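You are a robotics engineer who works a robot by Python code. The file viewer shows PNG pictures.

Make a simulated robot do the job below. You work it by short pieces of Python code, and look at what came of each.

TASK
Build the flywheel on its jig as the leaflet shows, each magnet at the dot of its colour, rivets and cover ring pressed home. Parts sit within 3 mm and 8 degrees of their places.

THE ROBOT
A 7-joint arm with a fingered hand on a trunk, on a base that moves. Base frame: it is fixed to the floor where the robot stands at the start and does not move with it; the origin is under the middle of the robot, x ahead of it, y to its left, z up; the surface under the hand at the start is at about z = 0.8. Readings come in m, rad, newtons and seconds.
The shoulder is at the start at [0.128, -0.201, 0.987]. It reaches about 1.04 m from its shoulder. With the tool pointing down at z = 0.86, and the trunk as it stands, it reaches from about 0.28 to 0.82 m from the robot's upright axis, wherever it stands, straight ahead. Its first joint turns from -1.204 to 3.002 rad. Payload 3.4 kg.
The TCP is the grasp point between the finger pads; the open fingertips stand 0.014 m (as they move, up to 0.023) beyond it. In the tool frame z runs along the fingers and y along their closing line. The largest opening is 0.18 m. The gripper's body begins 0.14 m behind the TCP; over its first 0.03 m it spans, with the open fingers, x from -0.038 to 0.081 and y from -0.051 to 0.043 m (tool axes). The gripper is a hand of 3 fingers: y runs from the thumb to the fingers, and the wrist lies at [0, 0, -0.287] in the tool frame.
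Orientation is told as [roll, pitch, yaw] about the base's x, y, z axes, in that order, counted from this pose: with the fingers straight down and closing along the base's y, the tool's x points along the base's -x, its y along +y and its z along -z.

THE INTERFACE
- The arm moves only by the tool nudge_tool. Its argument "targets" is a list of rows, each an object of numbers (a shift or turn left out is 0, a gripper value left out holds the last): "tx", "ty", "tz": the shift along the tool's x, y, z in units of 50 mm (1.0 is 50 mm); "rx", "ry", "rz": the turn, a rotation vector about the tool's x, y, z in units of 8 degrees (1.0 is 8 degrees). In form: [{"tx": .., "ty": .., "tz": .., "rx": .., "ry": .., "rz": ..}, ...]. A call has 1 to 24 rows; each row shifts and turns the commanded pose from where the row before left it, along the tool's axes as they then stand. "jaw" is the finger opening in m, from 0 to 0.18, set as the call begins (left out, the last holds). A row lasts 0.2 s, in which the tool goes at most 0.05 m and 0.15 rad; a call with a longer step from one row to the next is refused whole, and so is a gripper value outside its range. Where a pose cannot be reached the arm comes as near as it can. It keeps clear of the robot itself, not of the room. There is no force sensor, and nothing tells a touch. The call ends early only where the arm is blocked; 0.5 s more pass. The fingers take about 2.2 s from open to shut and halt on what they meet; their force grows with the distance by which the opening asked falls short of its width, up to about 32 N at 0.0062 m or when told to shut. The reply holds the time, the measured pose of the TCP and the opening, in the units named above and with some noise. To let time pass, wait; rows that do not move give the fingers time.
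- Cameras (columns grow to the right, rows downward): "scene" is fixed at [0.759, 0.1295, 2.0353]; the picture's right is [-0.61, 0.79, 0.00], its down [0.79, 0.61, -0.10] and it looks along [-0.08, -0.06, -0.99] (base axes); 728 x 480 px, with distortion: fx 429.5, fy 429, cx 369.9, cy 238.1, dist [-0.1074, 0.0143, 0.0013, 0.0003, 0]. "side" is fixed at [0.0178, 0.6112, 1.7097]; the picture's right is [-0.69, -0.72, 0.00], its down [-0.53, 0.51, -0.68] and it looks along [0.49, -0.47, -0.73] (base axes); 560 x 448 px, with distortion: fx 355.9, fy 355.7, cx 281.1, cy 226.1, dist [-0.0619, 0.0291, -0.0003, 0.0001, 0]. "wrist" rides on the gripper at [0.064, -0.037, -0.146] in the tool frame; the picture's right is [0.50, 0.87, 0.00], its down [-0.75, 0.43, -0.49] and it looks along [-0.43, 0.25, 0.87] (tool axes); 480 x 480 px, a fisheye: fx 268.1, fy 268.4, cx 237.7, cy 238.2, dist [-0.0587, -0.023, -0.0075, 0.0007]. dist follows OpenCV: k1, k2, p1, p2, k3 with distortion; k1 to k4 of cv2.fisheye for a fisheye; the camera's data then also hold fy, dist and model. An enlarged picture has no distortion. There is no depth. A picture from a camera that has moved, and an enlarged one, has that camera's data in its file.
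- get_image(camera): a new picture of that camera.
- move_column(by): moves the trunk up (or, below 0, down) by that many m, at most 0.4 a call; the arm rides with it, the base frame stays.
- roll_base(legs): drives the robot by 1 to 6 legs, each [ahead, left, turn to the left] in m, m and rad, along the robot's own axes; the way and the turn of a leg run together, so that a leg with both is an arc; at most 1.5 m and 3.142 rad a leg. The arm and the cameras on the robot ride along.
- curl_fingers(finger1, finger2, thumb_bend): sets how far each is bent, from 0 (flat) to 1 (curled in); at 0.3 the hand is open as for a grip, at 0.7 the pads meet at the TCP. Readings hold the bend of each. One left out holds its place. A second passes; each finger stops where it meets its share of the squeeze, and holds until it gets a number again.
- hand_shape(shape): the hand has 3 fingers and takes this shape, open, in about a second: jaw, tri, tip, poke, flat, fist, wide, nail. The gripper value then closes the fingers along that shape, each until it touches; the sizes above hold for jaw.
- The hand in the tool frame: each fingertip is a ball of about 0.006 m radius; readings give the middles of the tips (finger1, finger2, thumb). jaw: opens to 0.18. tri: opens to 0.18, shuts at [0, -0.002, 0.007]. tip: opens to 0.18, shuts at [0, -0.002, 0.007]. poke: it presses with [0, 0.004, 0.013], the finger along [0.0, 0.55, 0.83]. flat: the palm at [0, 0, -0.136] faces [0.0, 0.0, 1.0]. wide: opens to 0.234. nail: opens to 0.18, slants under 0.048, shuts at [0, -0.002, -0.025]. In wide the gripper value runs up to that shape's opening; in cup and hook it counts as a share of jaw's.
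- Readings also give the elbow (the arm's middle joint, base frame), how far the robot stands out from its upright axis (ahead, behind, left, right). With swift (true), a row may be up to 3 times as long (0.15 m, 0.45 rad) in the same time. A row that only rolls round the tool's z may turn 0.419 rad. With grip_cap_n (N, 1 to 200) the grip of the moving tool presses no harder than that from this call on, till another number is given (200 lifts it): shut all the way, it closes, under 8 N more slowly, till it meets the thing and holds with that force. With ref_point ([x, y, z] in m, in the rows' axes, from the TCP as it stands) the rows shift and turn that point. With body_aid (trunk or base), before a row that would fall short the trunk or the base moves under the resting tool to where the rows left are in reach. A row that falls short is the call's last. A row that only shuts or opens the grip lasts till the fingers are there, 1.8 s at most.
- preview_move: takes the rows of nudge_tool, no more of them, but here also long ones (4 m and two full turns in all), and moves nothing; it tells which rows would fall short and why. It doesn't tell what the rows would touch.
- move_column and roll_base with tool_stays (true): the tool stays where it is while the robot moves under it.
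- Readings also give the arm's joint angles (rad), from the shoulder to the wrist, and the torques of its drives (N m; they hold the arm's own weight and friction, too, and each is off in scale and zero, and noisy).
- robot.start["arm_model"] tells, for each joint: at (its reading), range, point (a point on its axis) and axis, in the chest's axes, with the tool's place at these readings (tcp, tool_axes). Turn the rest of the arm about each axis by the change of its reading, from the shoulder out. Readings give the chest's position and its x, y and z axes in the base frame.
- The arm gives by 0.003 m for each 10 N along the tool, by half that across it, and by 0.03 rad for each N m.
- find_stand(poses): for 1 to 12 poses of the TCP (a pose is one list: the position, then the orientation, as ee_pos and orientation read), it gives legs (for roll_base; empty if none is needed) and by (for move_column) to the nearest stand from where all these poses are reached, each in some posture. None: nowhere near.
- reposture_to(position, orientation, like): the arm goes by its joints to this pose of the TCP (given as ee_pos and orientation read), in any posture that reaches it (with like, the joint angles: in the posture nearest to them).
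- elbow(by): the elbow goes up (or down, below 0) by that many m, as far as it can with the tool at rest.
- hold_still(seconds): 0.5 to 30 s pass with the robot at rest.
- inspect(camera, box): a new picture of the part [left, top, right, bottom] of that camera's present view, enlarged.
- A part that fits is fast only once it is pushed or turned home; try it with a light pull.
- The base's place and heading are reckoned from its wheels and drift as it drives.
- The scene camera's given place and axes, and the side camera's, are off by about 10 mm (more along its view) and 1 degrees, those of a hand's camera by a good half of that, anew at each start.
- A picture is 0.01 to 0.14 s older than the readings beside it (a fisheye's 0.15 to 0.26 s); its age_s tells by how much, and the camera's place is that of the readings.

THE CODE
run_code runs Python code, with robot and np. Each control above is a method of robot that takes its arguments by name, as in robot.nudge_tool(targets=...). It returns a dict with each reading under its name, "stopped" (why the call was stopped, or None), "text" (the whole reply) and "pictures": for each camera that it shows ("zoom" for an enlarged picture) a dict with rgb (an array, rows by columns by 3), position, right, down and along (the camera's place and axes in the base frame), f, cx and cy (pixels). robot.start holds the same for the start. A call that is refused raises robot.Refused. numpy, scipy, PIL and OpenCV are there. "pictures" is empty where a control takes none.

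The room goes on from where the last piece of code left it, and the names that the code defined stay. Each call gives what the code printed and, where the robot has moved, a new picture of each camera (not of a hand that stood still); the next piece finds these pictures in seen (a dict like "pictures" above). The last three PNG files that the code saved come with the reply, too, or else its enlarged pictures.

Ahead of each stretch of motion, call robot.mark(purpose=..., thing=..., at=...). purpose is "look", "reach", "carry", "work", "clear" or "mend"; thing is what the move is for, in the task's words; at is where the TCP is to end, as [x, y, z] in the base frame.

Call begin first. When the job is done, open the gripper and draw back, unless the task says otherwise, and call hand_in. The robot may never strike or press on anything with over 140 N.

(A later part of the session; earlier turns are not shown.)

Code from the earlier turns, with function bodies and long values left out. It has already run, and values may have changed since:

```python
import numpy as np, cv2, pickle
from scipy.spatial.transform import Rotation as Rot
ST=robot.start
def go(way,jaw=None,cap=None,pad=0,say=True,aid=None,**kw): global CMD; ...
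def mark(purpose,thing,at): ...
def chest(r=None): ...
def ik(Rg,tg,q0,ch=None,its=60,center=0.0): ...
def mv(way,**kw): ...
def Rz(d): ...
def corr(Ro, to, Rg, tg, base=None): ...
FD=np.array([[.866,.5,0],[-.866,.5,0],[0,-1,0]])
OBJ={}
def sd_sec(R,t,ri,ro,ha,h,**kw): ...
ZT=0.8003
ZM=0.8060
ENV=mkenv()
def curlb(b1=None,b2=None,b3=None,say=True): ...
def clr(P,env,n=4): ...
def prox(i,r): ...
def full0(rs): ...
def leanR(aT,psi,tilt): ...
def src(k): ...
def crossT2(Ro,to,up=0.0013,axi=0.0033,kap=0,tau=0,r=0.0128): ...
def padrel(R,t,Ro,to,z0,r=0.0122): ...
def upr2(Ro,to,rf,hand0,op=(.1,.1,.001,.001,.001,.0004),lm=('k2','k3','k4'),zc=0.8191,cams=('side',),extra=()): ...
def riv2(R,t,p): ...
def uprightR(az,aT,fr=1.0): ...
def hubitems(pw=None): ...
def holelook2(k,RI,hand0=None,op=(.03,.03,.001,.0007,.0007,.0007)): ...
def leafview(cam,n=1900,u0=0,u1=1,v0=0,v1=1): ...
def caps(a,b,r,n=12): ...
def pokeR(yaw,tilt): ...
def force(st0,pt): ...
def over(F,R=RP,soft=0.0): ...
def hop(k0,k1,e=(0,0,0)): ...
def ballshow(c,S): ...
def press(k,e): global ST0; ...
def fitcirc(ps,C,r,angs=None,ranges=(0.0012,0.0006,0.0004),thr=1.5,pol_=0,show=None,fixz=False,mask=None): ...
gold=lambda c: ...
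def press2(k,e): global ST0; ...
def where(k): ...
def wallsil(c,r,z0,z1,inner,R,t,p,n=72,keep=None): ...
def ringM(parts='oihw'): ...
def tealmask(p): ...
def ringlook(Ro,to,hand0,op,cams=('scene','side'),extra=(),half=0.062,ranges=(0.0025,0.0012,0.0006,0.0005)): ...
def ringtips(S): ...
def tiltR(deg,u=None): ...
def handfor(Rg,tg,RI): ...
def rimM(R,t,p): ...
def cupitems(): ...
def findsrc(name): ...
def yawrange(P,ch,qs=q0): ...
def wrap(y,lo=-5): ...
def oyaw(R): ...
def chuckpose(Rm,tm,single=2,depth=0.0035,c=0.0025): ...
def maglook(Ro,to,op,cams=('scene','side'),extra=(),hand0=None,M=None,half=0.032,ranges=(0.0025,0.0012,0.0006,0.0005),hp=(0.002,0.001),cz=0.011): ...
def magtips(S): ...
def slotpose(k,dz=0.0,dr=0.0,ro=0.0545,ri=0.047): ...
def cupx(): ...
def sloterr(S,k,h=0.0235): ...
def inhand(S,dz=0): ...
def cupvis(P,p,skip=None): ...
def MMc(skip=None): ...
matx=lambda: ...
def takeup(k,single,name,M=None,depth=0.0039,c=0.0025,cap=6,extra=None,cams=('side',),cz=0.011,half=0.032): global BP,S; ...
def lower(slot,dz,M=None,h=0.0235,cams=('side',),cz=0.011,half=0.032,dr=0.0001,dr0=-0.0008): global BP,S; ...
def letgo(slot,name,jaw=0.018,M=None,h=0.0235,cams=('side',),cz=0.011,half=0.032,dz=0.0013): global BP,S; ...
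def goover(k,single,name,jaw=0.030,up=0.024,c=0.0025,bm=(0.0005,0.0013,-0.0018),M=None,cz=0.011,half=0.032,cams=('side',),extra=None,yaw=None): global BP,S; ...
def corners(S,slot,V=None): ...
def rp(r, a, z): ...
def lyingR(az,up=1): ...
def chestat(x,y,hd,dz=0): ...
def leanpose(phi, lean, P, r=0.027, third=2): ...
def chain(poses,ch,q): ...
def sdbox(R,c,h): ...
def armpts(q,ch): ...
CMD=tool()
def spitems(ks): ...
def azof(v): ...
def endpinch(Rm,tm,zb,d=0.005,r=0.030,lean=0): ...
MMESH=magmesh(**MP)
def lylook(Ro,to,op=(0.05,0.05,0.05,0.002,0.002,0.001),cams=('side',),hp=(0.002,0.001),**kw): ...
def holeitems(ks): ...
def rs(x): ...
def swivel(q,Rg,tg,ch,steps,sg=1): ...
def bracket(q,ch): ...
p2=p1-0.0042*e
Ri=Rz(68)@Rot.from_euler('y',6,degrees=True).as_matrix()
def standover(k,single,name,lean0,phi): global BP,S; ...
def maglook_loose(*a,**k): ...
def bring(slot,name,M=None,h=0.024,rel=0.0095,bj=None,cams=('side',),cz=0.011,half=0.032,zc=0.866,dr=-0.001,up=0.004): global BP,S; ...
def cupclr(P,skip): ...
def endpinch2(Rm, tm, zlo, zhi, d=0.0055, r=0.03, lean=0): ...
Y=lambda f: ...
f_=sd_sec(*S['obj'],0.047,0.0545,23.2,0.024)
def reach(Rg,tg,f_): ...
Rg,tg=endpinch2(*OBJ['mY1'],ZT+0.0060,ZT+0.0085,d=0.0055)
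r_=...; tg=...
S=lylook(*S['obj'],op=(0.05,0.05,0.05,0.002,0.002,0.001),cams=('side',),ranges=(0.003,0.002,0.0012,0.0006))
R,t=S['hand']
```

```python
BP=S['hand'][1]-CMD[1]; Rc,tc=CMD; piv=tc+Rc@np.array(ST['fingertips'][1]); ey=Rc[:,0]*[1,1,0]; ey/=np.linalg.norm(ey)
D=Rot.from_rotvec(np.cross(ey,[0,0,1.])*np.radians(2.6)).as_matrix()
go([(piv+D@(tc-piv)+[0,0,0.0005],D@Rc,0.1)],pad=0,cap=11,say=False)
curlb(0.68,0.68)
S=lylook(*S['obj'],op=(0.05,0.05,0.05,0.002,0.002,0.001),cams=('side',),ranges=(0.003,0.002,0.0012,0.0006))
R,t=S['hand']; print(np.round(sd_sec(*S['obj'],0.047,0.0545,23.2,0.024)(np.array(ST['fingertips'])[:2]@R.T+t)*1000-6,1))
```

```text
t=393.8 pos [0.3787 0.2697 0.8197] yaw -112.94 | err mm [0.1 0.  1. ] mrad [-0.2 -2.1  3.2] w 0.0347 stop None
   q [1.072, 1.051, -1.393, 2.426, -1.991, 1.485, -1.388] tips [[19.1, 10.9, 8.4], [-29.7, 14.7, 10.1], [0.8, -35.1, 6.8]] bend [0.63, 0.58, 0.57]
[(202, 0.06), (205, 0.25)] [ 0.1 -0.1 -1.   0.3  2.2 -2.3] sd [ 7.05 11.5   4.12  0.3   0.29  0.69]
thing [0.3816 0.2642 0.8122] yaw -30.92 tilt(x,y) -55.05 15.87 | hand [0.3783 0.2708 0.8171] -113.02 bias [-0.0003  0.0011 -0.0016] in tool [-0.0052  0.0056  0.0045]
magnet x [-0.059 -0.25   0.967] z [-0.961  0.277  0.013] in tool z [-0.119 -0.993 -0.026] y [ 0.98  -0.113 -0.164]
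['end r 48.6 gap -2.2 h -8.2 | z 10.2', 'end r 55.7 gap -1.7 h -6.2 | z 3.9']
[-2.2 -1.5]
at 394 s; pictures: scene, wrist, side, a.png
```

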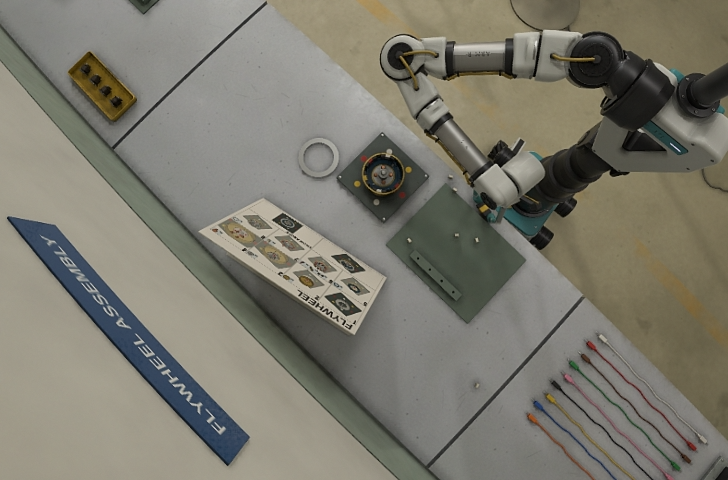

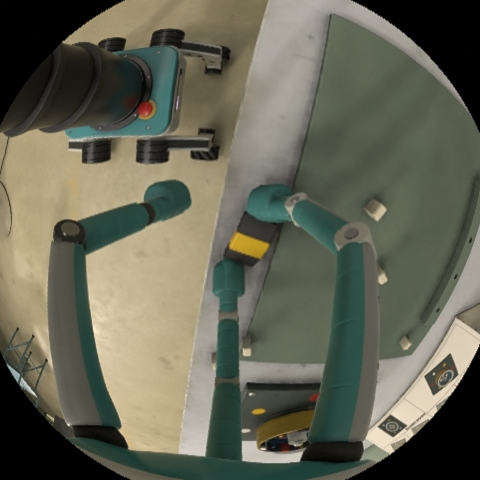

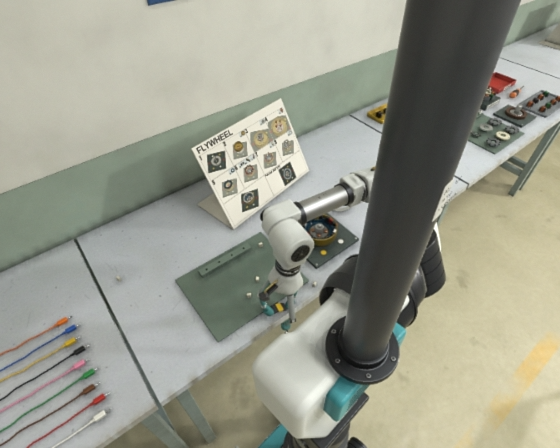

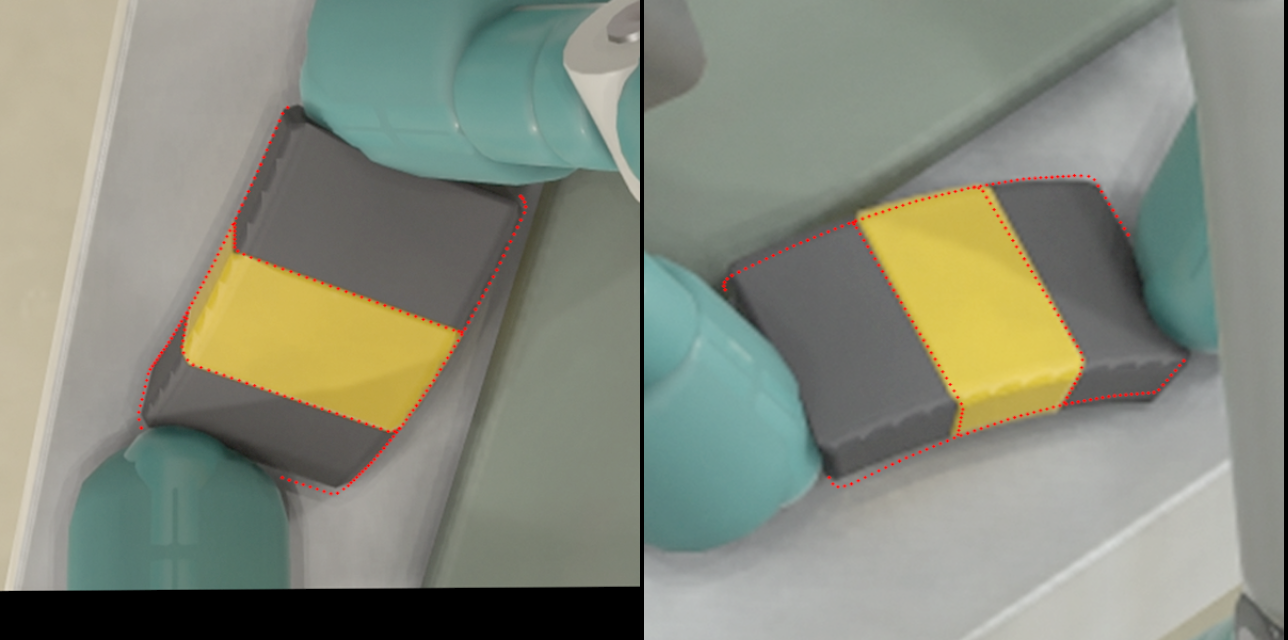

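```python
BP=S['hand'][1]-CMD[1]
mark('carry','yellow magnet',leanpose(70,72,[0.56,0.40,ZM+0.019])[1])
go([(CMD[1]+[0.0005,0,0.009],CMD[0],0.12),(CMD[1]+[0.015,0.012,0.018],CMD[0],0.25),(CMD[1]+[0.05,0.06,0.022],CMD[0],0.5)],pad=2,rnd=0.006)
S=lylook(*inhand(S),op=(0.1,0.1,0.1,0.003,0.003,0.003),cams=('side',),hp=(0.002,0.002),ranges=(0.004,0.0025,0.0012,0.0006,0.0005))
R,t=S['hand']; print(np.round(sd_sec(*S['obj'],0.047,0.0545,23.2,0.024)(np.array(ST['fingertips'])[:2]@R.T+t)*1000-6,1))
```

```text
t=395.8 pos [0.4276 0.3282 0.8415] yaw -112.93 | err mm [-1.  -1.5  0.8] mrad [ 0.1 -1.1  3.3] w 0.0342 stop None
   q [1.161, 0.819, -1.372, 2.271, -1.92, 1.571, -1.333] tips [[17.0, 11.8, 8.8], [-28.1, 13.8, 10.1], [0.8, -35.1, 6.8]] bend [0.64, 0.58, 0.57]
[(205, 0.05), (218, 0.13)] [-0.2 -0.1 -0.2  0.7  3.3 -1.5] sd [5.52 9.77 3.84 0.68 0.48 1.41]
thing [0.4312 0.3234 0.8334] yaw -41.12 tilt(x,y) -53.60 20.20 | hand [0.4276 0.3317 0.8399] -112.98 bias [-0.001   0.002  -0.0008] in tool [-0.0067  0.0065  0.0059]
magnet x [-0.146 -0.319  0.937] z [-0.935  0.353 -0.026] in tool z [-0.043 -0.999  0.022] y [ 0.964 -0.047 -0.26 ]
['end r 47.0 gap -2.3 h -6.2 | z 32.4', 'end r 56.6 gap -6.3 h -6.3 | z 26.9']
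[-2.3 -3.9]
at 396 s; pictures: scene, wrist, side, a.png
```

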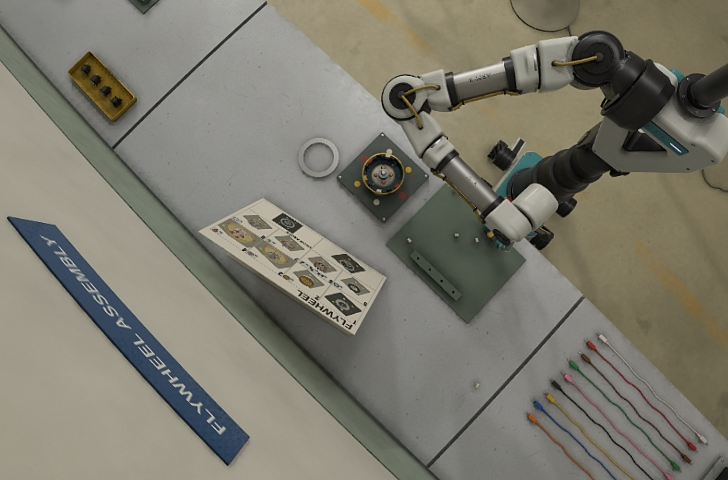

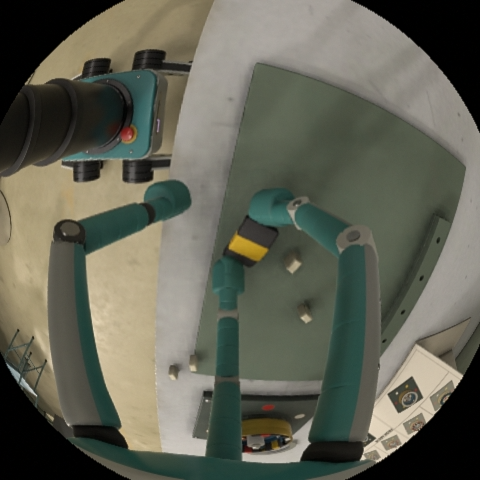

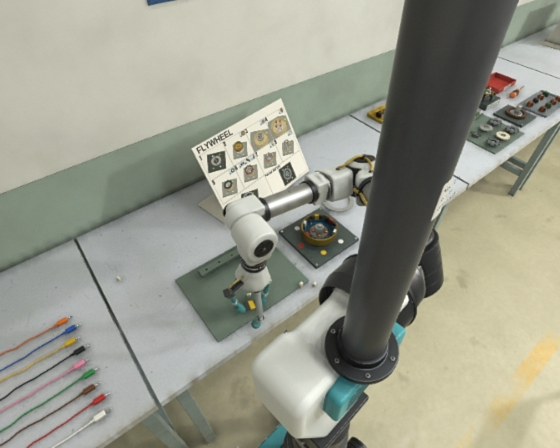

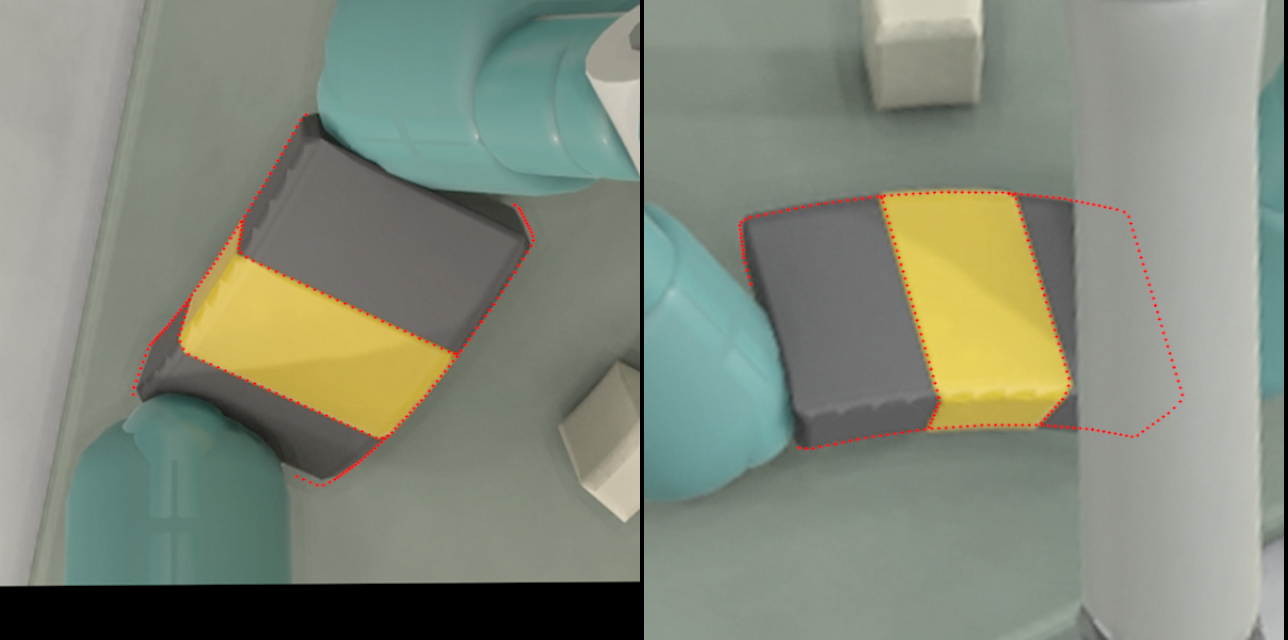

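```python
RI=S['RI']; ch=chest(); qn=np.array(ST['joint angles']); Hn=full0([0.021,0.031,0.035])[::2]
E2={k:v for k,v in ENV.items() if k in ('table','mat','rack','plate','cup','leaf','s1','s2','s3','s4','s5','s6')}
from scipy.spatial.transform import Slerp
def standpose(yawm,tilt,xy,dz):
    Rt=Rz(yawm)@Rot.from_euler('y',tilt,degrees=True).as_matrix(); zlow=(MMESH['V']@Rt.T)[:,2].min()
    return handfor(Rt,np.array([*xy,ZM-zlow+dz]),RI)
for yawm in (235,250,265):
  for tilt in (-17,-20):
    R,t=standpose(yawm,tilt,(0.555,0.395),0); q=qn; sl=Slerp([0,1],Rot.from_matrix([CMD[0],R]))
    for f in np.linspace(0.1,1,10): q,e,m=ik(sl(f).as_matrix(),CMD[1]+(t-CMD[1])*f,q,ch,center=0.02,its=30)
    A,el=armpts(q,ch); Bk=bracket(q,ch)
    print(yawm,tilt,'az %.0f lean %.1f roll %.1f'%(azof(R[:,2]),np.degrees(np.arccos(-R[2,2])),np.degrees(R[2,0])),'m%.2f/j%d'%(m.min(),m.argmin()+1),clr(Hn@R.T+t,E2,3),clr(np.vstack([Bk,Bk*0.5+0.5*Bk[::-1]]),E2,2),np.round(el,2))
```

```text
235 -17 az 71 lean 74.8 roll -6.7 m0.68/j4 [(3.4, 'mat'), (9.1, 'table'), (12.8, 's3')] [(4.9, 'mat'), (10.5, 'plate')] [ 0.2  -0.09  1.  ]
235 -20 az 71 lean 72.0 roll -7.4 m0.66/j4 [(4.8, 'mat'), (10.5, 'table'), (18.6, 's4')] [(18.9, 'mat'), (24.6, 'table')] [ 0.21 -0.1   1.01]
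250 -17 az 86 lean 74.8 roll -6.7 m0.89/j4 [(3.4, 'mat'), (9.1, 'table'), (12.3, 'rack')] [(4.9, 'mat'), (10.1, 'plate')] [ 0.25 -0.08  1.  ]
250 -20 az 86 lean 72.0 roll -7.4 m0.87/j4 [(4.8, 'mat'), (10.5, 'table'), (12.7, 'rack')] [(18.2, 'cup'), (18.8, 'mat')] [ 0.26 -0.08  1.01]
265 -17 az 101 lean 74.8 roll -6.7 m0.86/j6 [(-2.9, 'rack'), (3.4, 'mat'), (9.1, 'table')] [(4.9, 'mat'), (10.6, 'table')] [ 0.31 -0.04  1.  ]
265 -20 az 101 lean 72.0 roll -7.4 m0.88/j6 [(-1.1, 'rack'), (4.8, 'mat'), (10.5, 'table')] [(10.8, 's5'), (18.7, 'mat')] [ 0.31 -0.05  1.01]
at 396 s; pictures: none, as the robot has not moved
```

```python
R,t=standpose(235,-20,(0.555,0.395),0.014); BPn=np.array([0.0015,0.005,-0.0003]); sl=Slerp([0,1],Rot.from_matrix([CMD[0],R])); way=[]
for f in (0.25,0.5,0.75,1.0):
    way.append((CMD[1]+(t-BPn-CMD[1])*f+[0,0,0.024*np.sin(np.pi*f)**0.7 if f<1 else 0],sl(f).as_matrix()))
for p,Rw in way: print(clr(np.vstack([Hn@Rw.T+p,(MMESH['V']@RI[0].T+RI[1])@Rw.T+p]),E2,2))
mark('carry','yellow magnet',t-[0,0,0.014])
go(way,pad=3,w=0.12); BP=BPn
print(ST['elbow'],ST['joint torques'],bracket(np.array(ST['joint angles']),chest())[:,2].min()-ZM)
S=lylook(*inhand(S),op=(0.1,0.1,0.1,0.003,0.003,0.003),cams=('scene','side'),hp=(0.003,0.002),ranges=(0.004,0.0025,0.0012,0.0006))
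print('lowest',(MMESH['V']@S['obj'][0].T+S['obj'][1])[:,2].min()-ZM)
```

```text
[(20.2, 's4'), (25.8, 'mat')]
[(27.4, 'mat'), (33.1, 'table')]
[(24.8, 'mat'), (30.5, 'table')]
[(14.3, 'mat'), (20.0, 'table')]
t=400.9 pos [0.5586 0.3836 0.8526] yaw 153.13 | err mm [-0.8 -0.3  0.5] mrad [1.9 2.7 3.7] w 0.0341 stop None
   q [0.293, 1.023, -0.925, 1.895, -0.791, 0.429, -1.539] tips [[17.0, 11.8, 8.8], [-28.1, 13.8, 10.1], [0.8, -35.1, 6.8]] bend [0.64, 0.58, 0.57]
[0.206, -0.1035, 1.018] [10.84, 9.55, 6.91, 6.01, 0.2, 0.22, 0.11] 0.037128046255641256
[(210, 0.06), (122, 0.1), (154, 0.1)] [-0.2 -0.2 -0.3  1.8  6.  -0.7] sd [5.29 5.56 4.09 0.09 0.08 0.18]
thing [0.5542 0.3964 0.845 ] yaw -127.47 tilt(x,y) 11.56 18.03 | hand [0.5603 0.3893 0.8523] 153.09 bias [0.0009 0.0054 0.0002] in tool [-0.0073  0.0066  0.0068]
magnet x [-0.569 -0.733  0.372] z [0.202 0.315 0.928] in tool z [-0.05  -0.997  0.059] y [ 0.95  -0.065 -0.306]
['end r 46.5 gap -1.9 h -6.3 | z 36.0', 'end r 57.7 gap -7.6 h -6.0 | z 39.6']
lowest 0.013834214709806947
at 401 s; pictures: scene, wrist, side, a.png
```

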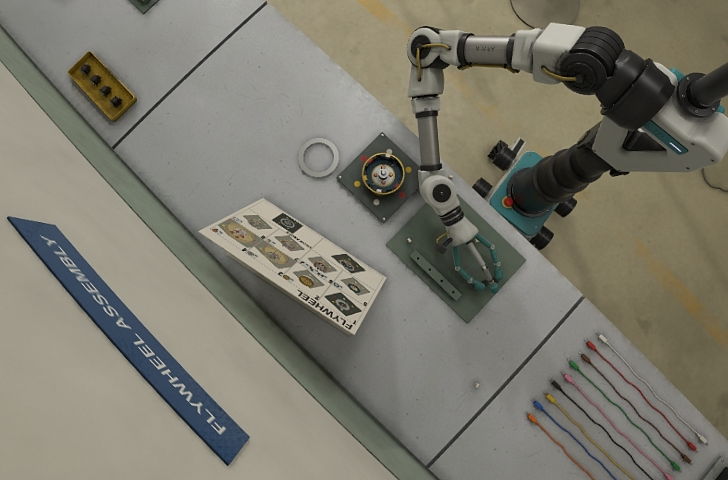

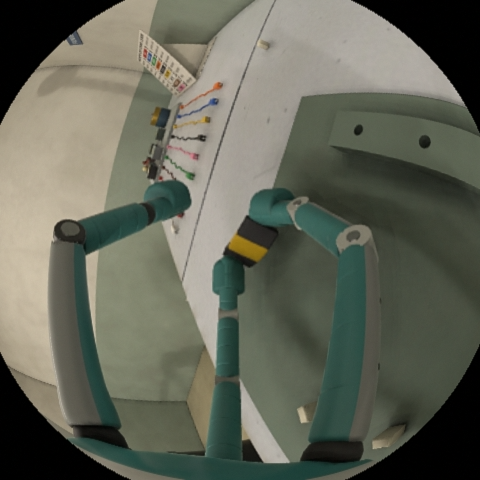

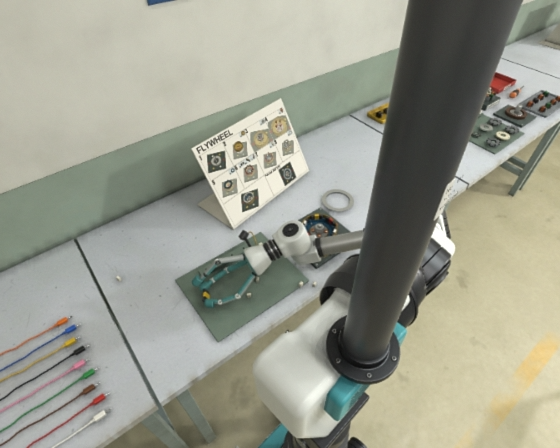

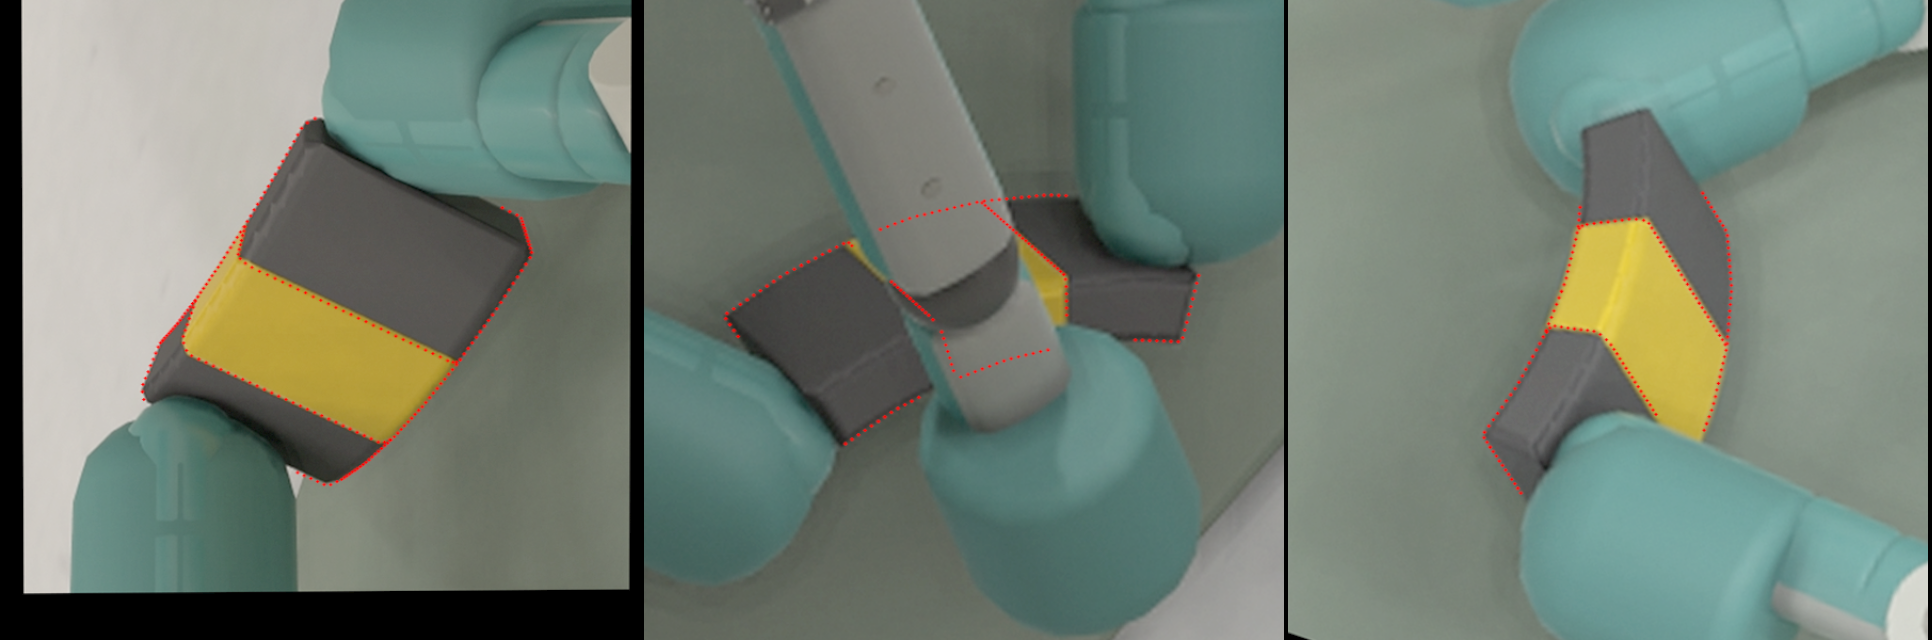

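```python
BP=S['hand'][1]-CMD[1]; Ro,to=S['obj']; ym=azof(np.cross(Ro[:,1],[0,0,1.]))
Rt=Rz(ym)@Rot.from_euler('y',-20.3,degrees=True).as_matrix(); zlow=(MMESH['V']@Rt.T)[:,2].min()
tt=np.array([to[0],to[1],ZM-zlow-0.0015]); w=corr(Ro,to,Rt,tt); e=Rz(ym)[:,0]
q,_,m=ik(w[1],w[0],np.array(ST['joint angles']),chest()); bc=bracket(q,chest())[:,2].min()-ZM; print(ym,'bracket',bc,clr(Hn@w[1].T+w[0]+BP,E2,3)); assert bc>0.008
p2=w[0]+0.0058*e+[0,0,0.0004]
go([(w[0]+[0,0,0.005],w[1],0.2),(w[0],w[1],0.08),(p2,w[1],0.06)],pad=3,rnd=0.0005)
print(ST['joint torques'],bracket(np.array(ST['joint angles']),chest())[:,2].min()-ZM)
Ri=Rz(ym)@Rot.from_euler('y',-6,degrees=True).as_matrix()
S=lylook(Ri,tt+0.0065*e+[0,0,0.0008],op=(0.15,0.15,0.15,0.003,0.003,0.003),cams=('scene','side'),hp=(0.003,0.001),ranges=(0.004,0.003,0.002,0.0012,0.0006))
print('lowest',(MMESH['V']@S['obj'][0].T+S['obj'][1])[:,2].min()-ZM)
```

```text
-127.126611417719 bracket 0.007248538236390711 [(1.2, 'mat'), (6.9, 'table'), (13.4, 's3')]
Traceback (most recent call last):
  File "code330", line 4, in <module>
    q,_,m=ik(w[1],w[0],np.array(ST['joint angles']),chest()); bc=bracket(q,chest())[:,2].min()-ZM; print(ym,'bracket',bc,clr(Hn@w[1].T+w[0]+BP,E2,3)); assert bc>0.008
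                                                                                                                                                              ^^^^^^^^
AssertionError
at 401 s; pictures: none, as the robot has not moved
```

```python
low=(MMESH['V']@Ro.T+to)[:,2].min()-ZM
p1=CMD[1]+[0,0,-low-0.0015]; p2=p1+0.0064*e+[0,0,0.0005]
q,_,m=ik(CMD[0],p1,np.array(ST['joint angles']),chest()); bc=bracket(q,chest())[:,2].min()-ZM; print(ym,'bracket',bc,clr(Hn@CMD[0].T+p1+BP,E2,3)); assert bc>0.010
go([(p1+[0,0,0.005],CMD[0],0.2),(p1,CMD[0],0.08),(p2,CMD[0],0.06)],pad=3,rnd=0.0005)
print(ST['joint torques'],bracket(np.array(ST['joint angles']),chest())[:,2].min()-ZM)
Ri=Rz(ym)@Rot.from_euler('y',-6,degrees=True).as_matrix()
S=lylook(Ri,np.r_[(to+0.007*e)[:2],0.8305],op=(0.15,0.15,0.15,0.003,0.003,0.003),cams=('scene','side'),hp=(0.003,0.001),ranges=(0.004,0.003,0.002,0.0012,0.0006))
print('lowest',(MMESH['V']@S['obj'][0].T+S['obj'][1])[:,2].min()-ZM)
```

```text
-127.126611417719 bracket 0.017932198180406034 [(4.0, 'mat'), (9.7, 'table'), (17.9, 's4')]
t=402.5 pos [0.5543 0.3803 0.839 ] yaw 153.15 | err mm [-1.2  1.6  1.7] mrad [2.1 0.5 2.6] w 0.0345 stop None
   q [0.255, 1.014, -0.915, 1.874, -0.756, 0.438, -1.607] tips [[17.0, 11.8, 8.8], [-27.9, 13.5, 9.3], [0.8, -35.1, 6.8]] bend [0.64, 0.59, 0.57]
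[9.24, 11.41, 7.11, 6.35, 0.26, 0.35, 0.04] 0.02244324764490302
[(206, 0.07), (124, 0.14), (154, 0.09)] [ 0.1 -0.1 -0.9  1.2  6.9 -0.6] sd [5.41 5.16 3.98 0.09 0.09 0.19]
thing [0.5501 0.3915 0.8306] yaw -127.30 tilt(x,y) 10.50 14.79 | hand [0.5559 0.3856 0.8372] 153.05 bias [ 0.0004  0.0069 -0.0001] in tool [-0.0066  0.0062  0.0055]
magnet x [-0.576 -0.754  0.316] z [0.183 0.258 0.949] in tool z [-0.048 -0.999 -0.004] y [ 0.953 -0.045 -0.299]
['end r 45.8 gap -2.5 h -6.8 | z 20.9', 'end r 57.9 gap -7.1 h -6.3 | z 25.0']
lowest -0.0003824201169596586
at 403 s; pictures: scene, wrist, side, a.png
```

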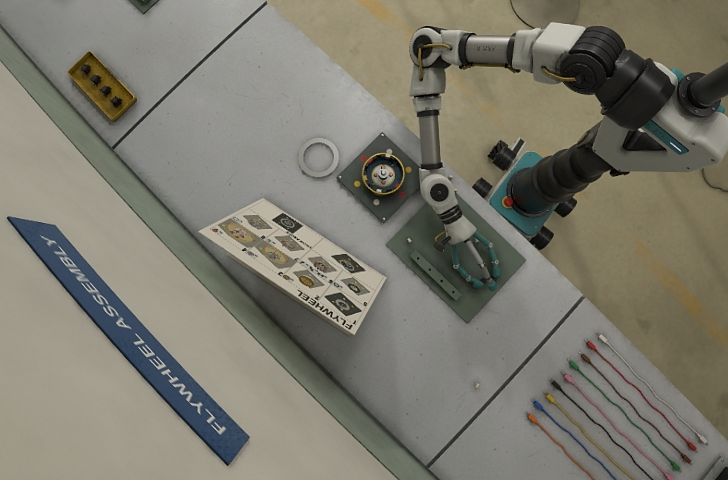

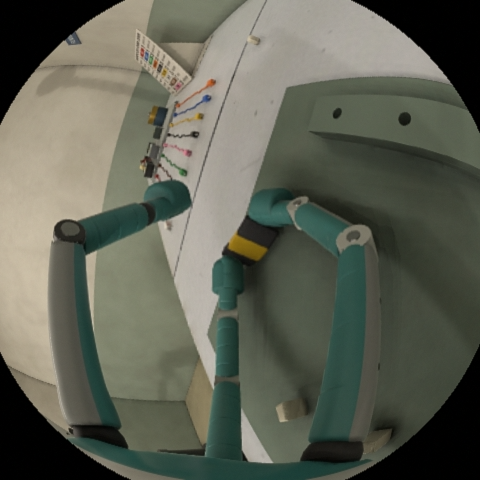

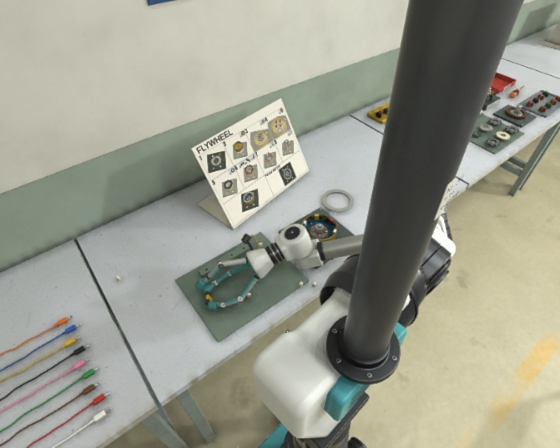

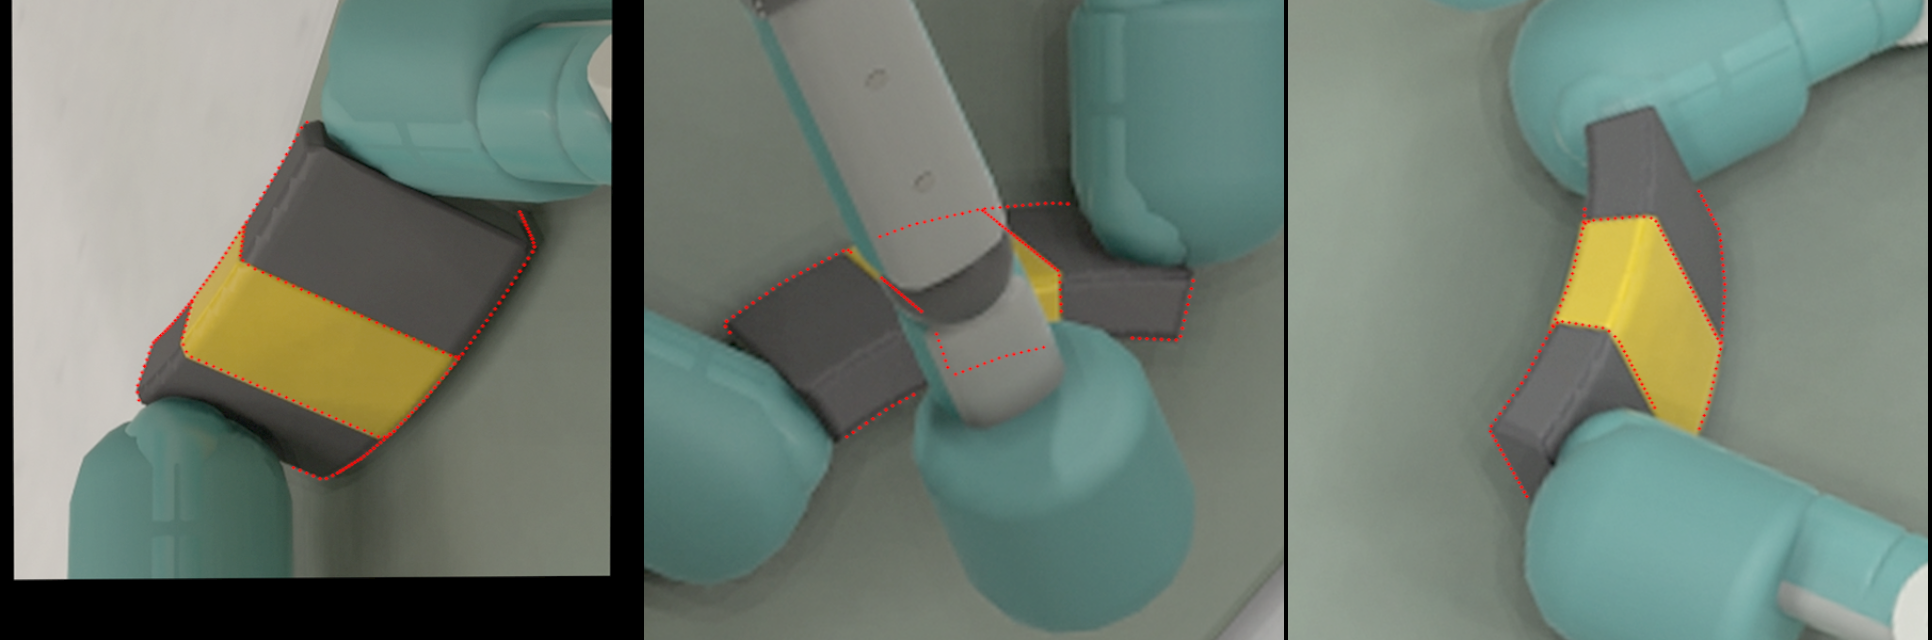

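```python
BP=S['hand'][1]-CMD[1]; Ro,to=S['obj']
p1=CMD[1]+[0,0,-0.0019]+0.0008*e; p2=p1+0.0045*e+[0,0,0.0002]
go([(p1,CMD[0],0.05),(p2,CMD[0],0.05)],pad=3,rnd=0.0005)
print(ST['joint torques'],bracket(np.array(ST['joint angles']),chest())[:,2].min()-ZM)
Ri=Rz(ym)@Rot.from_euler('y',-8,degrees=True).as_matrix()
S=lylook(Ri,np.r_[(to+0.006*e)[:2],0.8305],op=(0.15,0.15,0.15,0.003,0.003,0.003),cams=('scene','side'),hp=(0.003,0.001),ranges=(0.004,0.003,0.002,0.0012,0.0006))
print('lowest',(MMESH['V']@S['obj'][0].T+S['obj'][1])[:,2].min()-ZM)
```

```text
t=404.6 pos [0.5512 0.3752 0.8374] yaw 153.06 | err mm [-1.1  0.7  1.8] mrad [2.8 2.3 2.6] w 0.0331 stop None
   q [0.234, 1.021, -0.899, 1.874, -0.744, 0.449, -1.625] tips [[17.2, 10.0, 7.6], [-28.9, 12.3, 8.9], [0.8, -35.1, 6.8]] bend [0.64, 0.59, 0.57]
[10.2, 11.77, 7.23, 5.35, 0.23, 0.25, 0.06] 0.020448547911038006
[(200, 0.09), (143, 0.1), (159, 0.1)] [-1.  -0.  -0.1  0.6  7.5 -1.4] sd [5.05 4.84 3.5  0.1  0.09 0.22]
thing [0.5463 0.3854 0.8301] yaw -127.43 tilt(x,y) 3.80 5.49 | hand [0.5524 0.3817 0.835 ] 153.12 bias [ 0.0001  0.0072 -0.0006] in tool [-0.0063  0.0052  0.0029]
magnet x [-0.604 -0.788  0.116] z [0.066 0.096 0.993] in tool z [-0.103 -0.974 -0.2  ] y [ 0.952 -0.039 -0.303]
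['end r 45.6 gap -2.9 h -8.0 | z 20.7', 'end r 58.2 gap -5.3 h -5.8 | z 24.2']
lowest -0.0006186398674276061
at 405 s; pictures: scene, wrist, side, a.png
```

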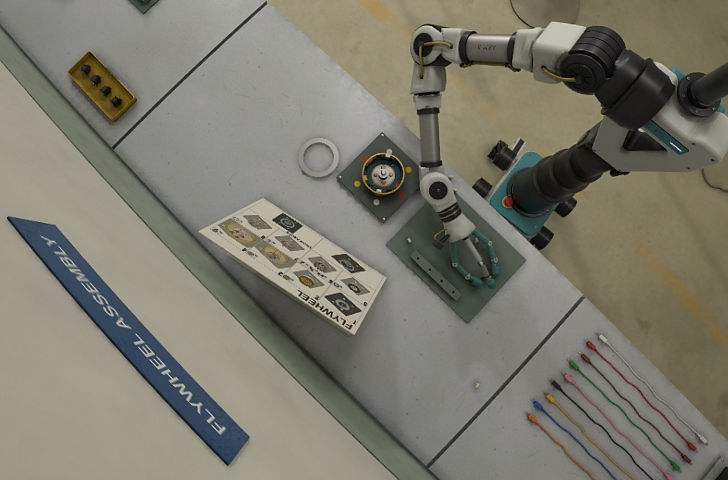

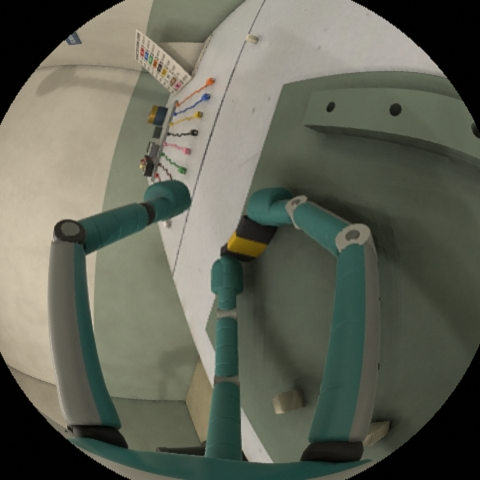

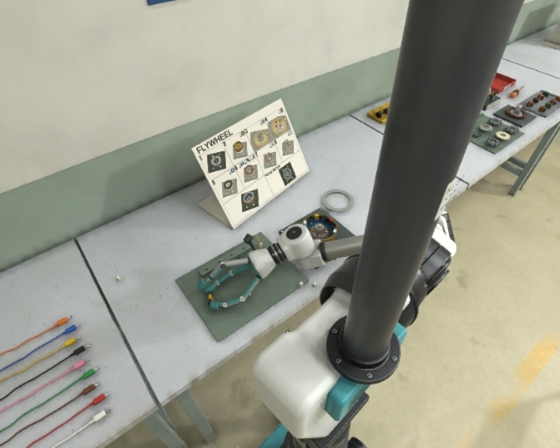

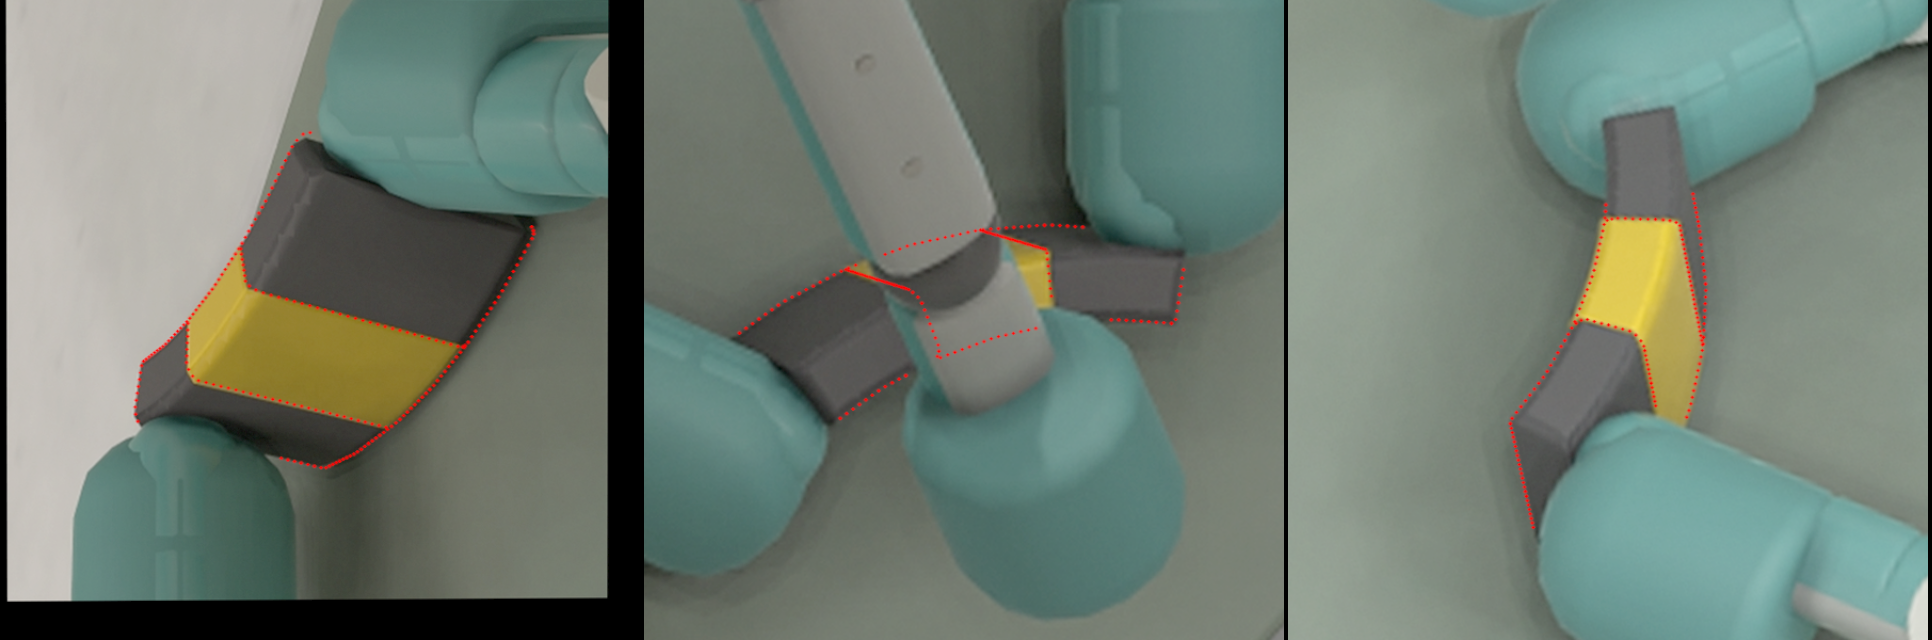

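```python
R,t=S['hand']; print(clr(full0([0.028,None or 0.037,0.035])@R.T+t,E2,3))
mark('clear','yellow magnet',CMD[1]+[0,0,0.03])
curlb(0.605,0.56)
Rc=CMD[0]; ax=np.cross([0,0,1.],Rc[:,2]*[1,1,0]); ax/=np.linalg.norm(ax)
R2=Rot.from_rotvec(ax*np.radians(5)).as_matrix()@Rc; print(np.degrees(np.arccos(-R2[2,2])))
go([(CMD[1]+[0,0,0.013],Rc,0.3),(CMD[1]+[0,0,0.031],R2,0.6)],pad=2,rnd=0.005)
BP=np.array([0.0008,0.005,-0.0003])
S=lylook(Rz(ym),np.r_[(S['obj'][1]+0.002*e)[:2],0.8298],op=(0.02,0.02,0.15,0.003,0.003,0.0005),cams=('scene','side'),hp=(0.003,0.002),ranges=(0.004,0.003,0.002,0.0012,0.0006))
```

```text
[(-2.1, 'mat'), (3.6, 'table'), (12.1, 's4')]
t=405.5 pos [0.5511 0.3751 0.837 ] yaw 153.15 | err mm [-1.2  0.6  1.4] mrad [1.2 0.8 2.7] w 0.0398 stop None
   q [0.234, 1.021, -0.899, 1.874, -0.745, 0.447, -1.625] tips [[24.8, 14.2, 7.3], [-33.4, 18.1, 7.4], [0.8, -35.1, 6.8]] bend [0.6, 0.56, 0.57]
66.9620528015596
t=406.7 pos [0.553  0.3734 0.8662] yaw 153.02 | err mm [ 0.7 -1.1 -0.4] mrad [ 6.7 -1.2  0.2] w 0.0399 stop None
   q [0.417, 1.119, -1.031, 1.963, -0.881, 0.387, -1.368] tips [[24.8, 14.2, 7.3], [-31.9, 19.0, 6.2], [0.8, -35.1, 6.8]] bend [0.6, 0.56, 0.57]
[(254, 0.11), (182, 0.12), (182, 0.1)] [ 0.7 -0.6  0.3  1.1  5.9 -2.1] sd [5.05 5.12 2.99 0.1  0.09 0.21]
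thing [0.5448 0.3833 0.8294] yaw -128.37 tilt(x,y) 0.06 0.32 | hand [0.5537 0.3785 0.864 ] 153.01 bias [ 0.0014  0.004  -0.0026] in tool [-0.0056  0.0323  0.0147]
magnet x [-0.621 -0.784  0.005] z [0.001 0.006 1.   ] in tool z [-0.128 -0.917 -0.379] y [ 0.952 -0.007 -0.306]
['end r 50.5 gap 6.4 h 15.5 | z 44.7', 'end r 64.1 gap -9.2 h 18.8 | z 47.9']
at 407 s; pictures: scene, wrist, side, a.png
```

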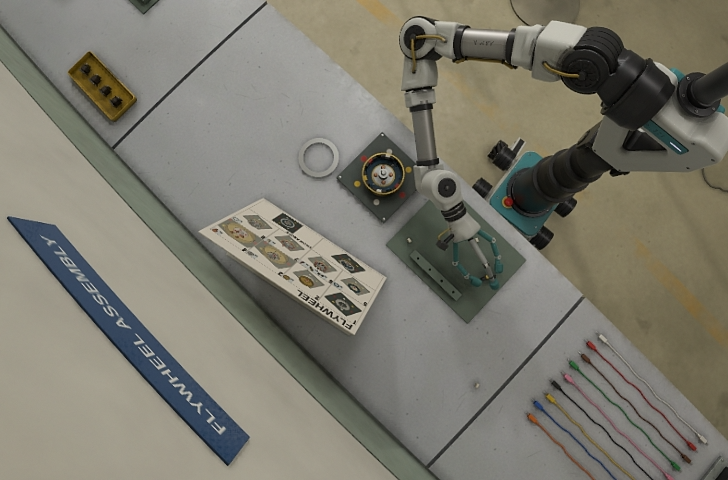

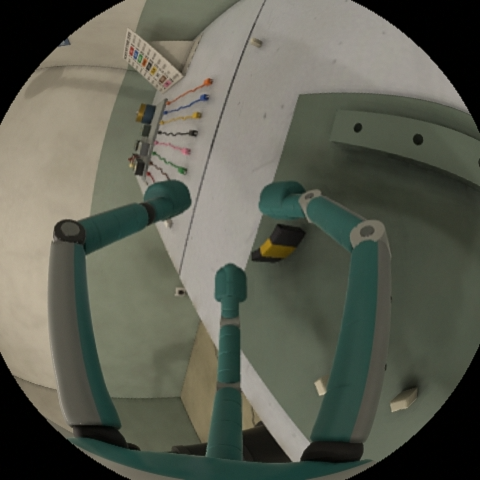

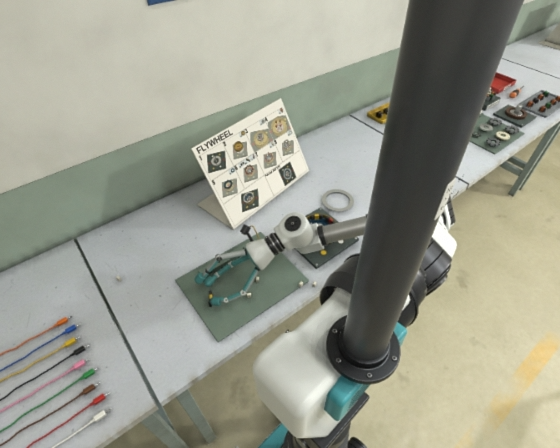

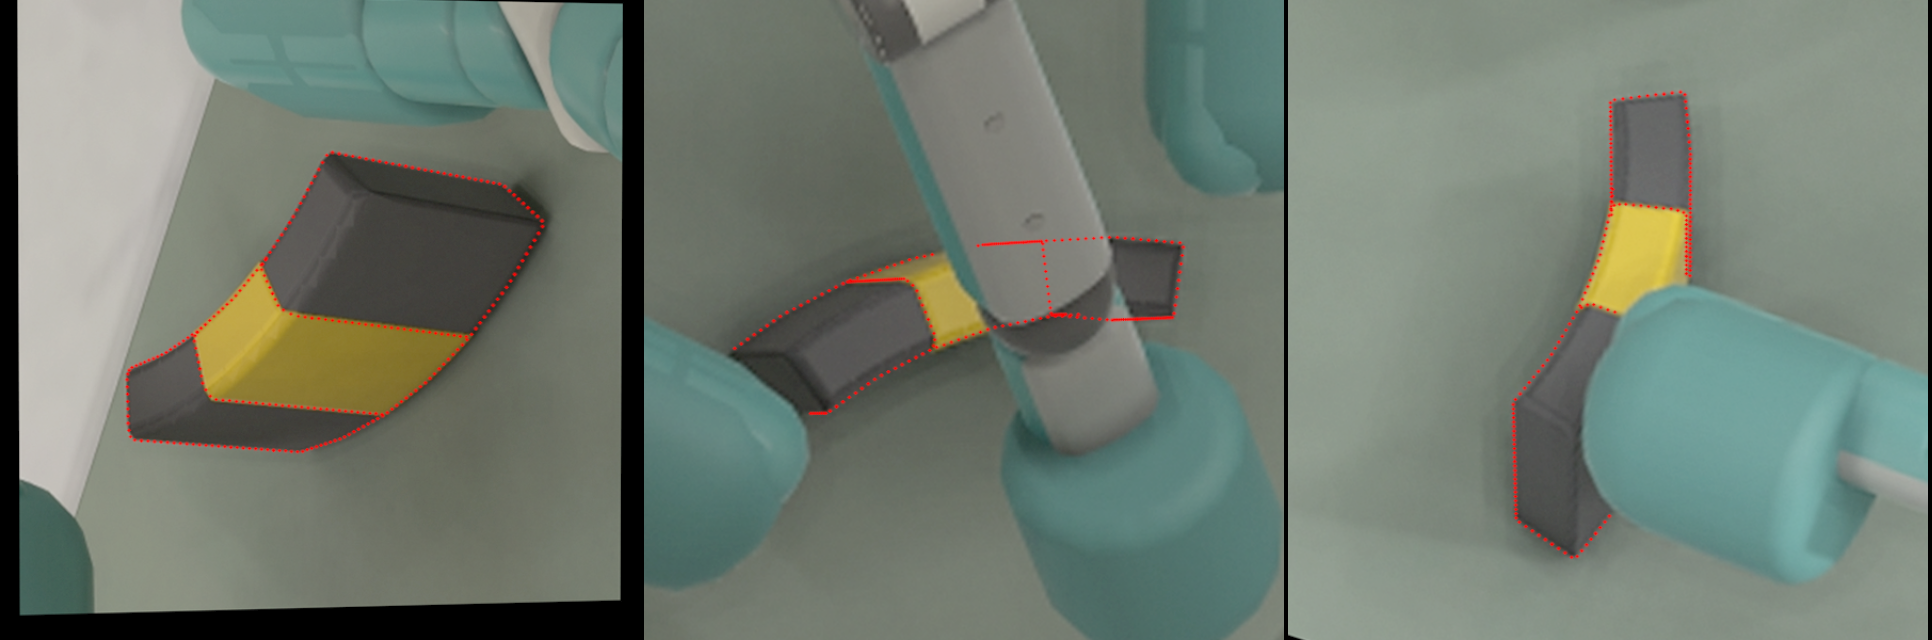

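```python
OBJ['mY1']=(Rz(oyaw(S['obj'][0])),S['obj'][1]*[1,1,0]+[0,0,0.8298])
Rg,tg,y=chuckpose(*OBJ['mY1'],single=2); BP=np.array([0.0015,0.0037,-0.0006]); t0=CMD[1].copy(); tc=tg+[0,0,0.023]-BP
sl=Slerp([0,1],Rot.from_matrix([CMD[0],Rg]))
mark('reach','yellow magnet',tg)
go([(t0+(tc-t0)*f+[0,0,0.008*np.sin(np.pi*f)],sl(f).as_matrix()) for f in (0.25,0.5,0.75,1.0)],jaw=0.030,pad=3)
S=maglook(*OBJ['mY1'],(0.003,0.003,0.03,0.001,0.001,0.0003),cams=('side',),extra=(),hp=(0.002,0.003),ranges=(0.004,0.0025,0.0012,0.0006),hand0=CMD[1]+BP); magtips(S)
```

```text
t=409.3 pos [0.5404 0.3783 0.8576] yaw 141.86 | err mm [-1.6  0.5  0.7] mrad [6.9 2.2 4.1] w 0.0305 stop None
   q [1.367, 0.576, -1.477, 1.847, -1.782, 1.581, 0.356] tips [[18.2, 10.4, 6.8], [-19.4, 9.8, 7.6], [0.1, -22.5, 6.9]] bend [0.63, 0.63, 0.63]
[(233, 0.08), (188, 0.07)] [-0.6  0.1  0.2  1.3  3.5 -0.7] sd [2.51 2.71 2.73 0.21 0.12 0.29]
thing [0.5445 0.3833 0.8298] yaw -128.44 tilt(x,y) -0.02 -0.08 | hand [0.5419 0.3811 0.8573] 141.87 bias [-0.0001  0.0032  0.0004] in tool [ 0.0009 -0.0033  0.0275]
['r 66.7 tan 17.5 h 20.6', 'r 67.1 tan -20.1 h 20.0', 'r 31.6 tan -0.8 h 20.7']
at 409 s; pictures: scene, wrist, side, a.png
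```

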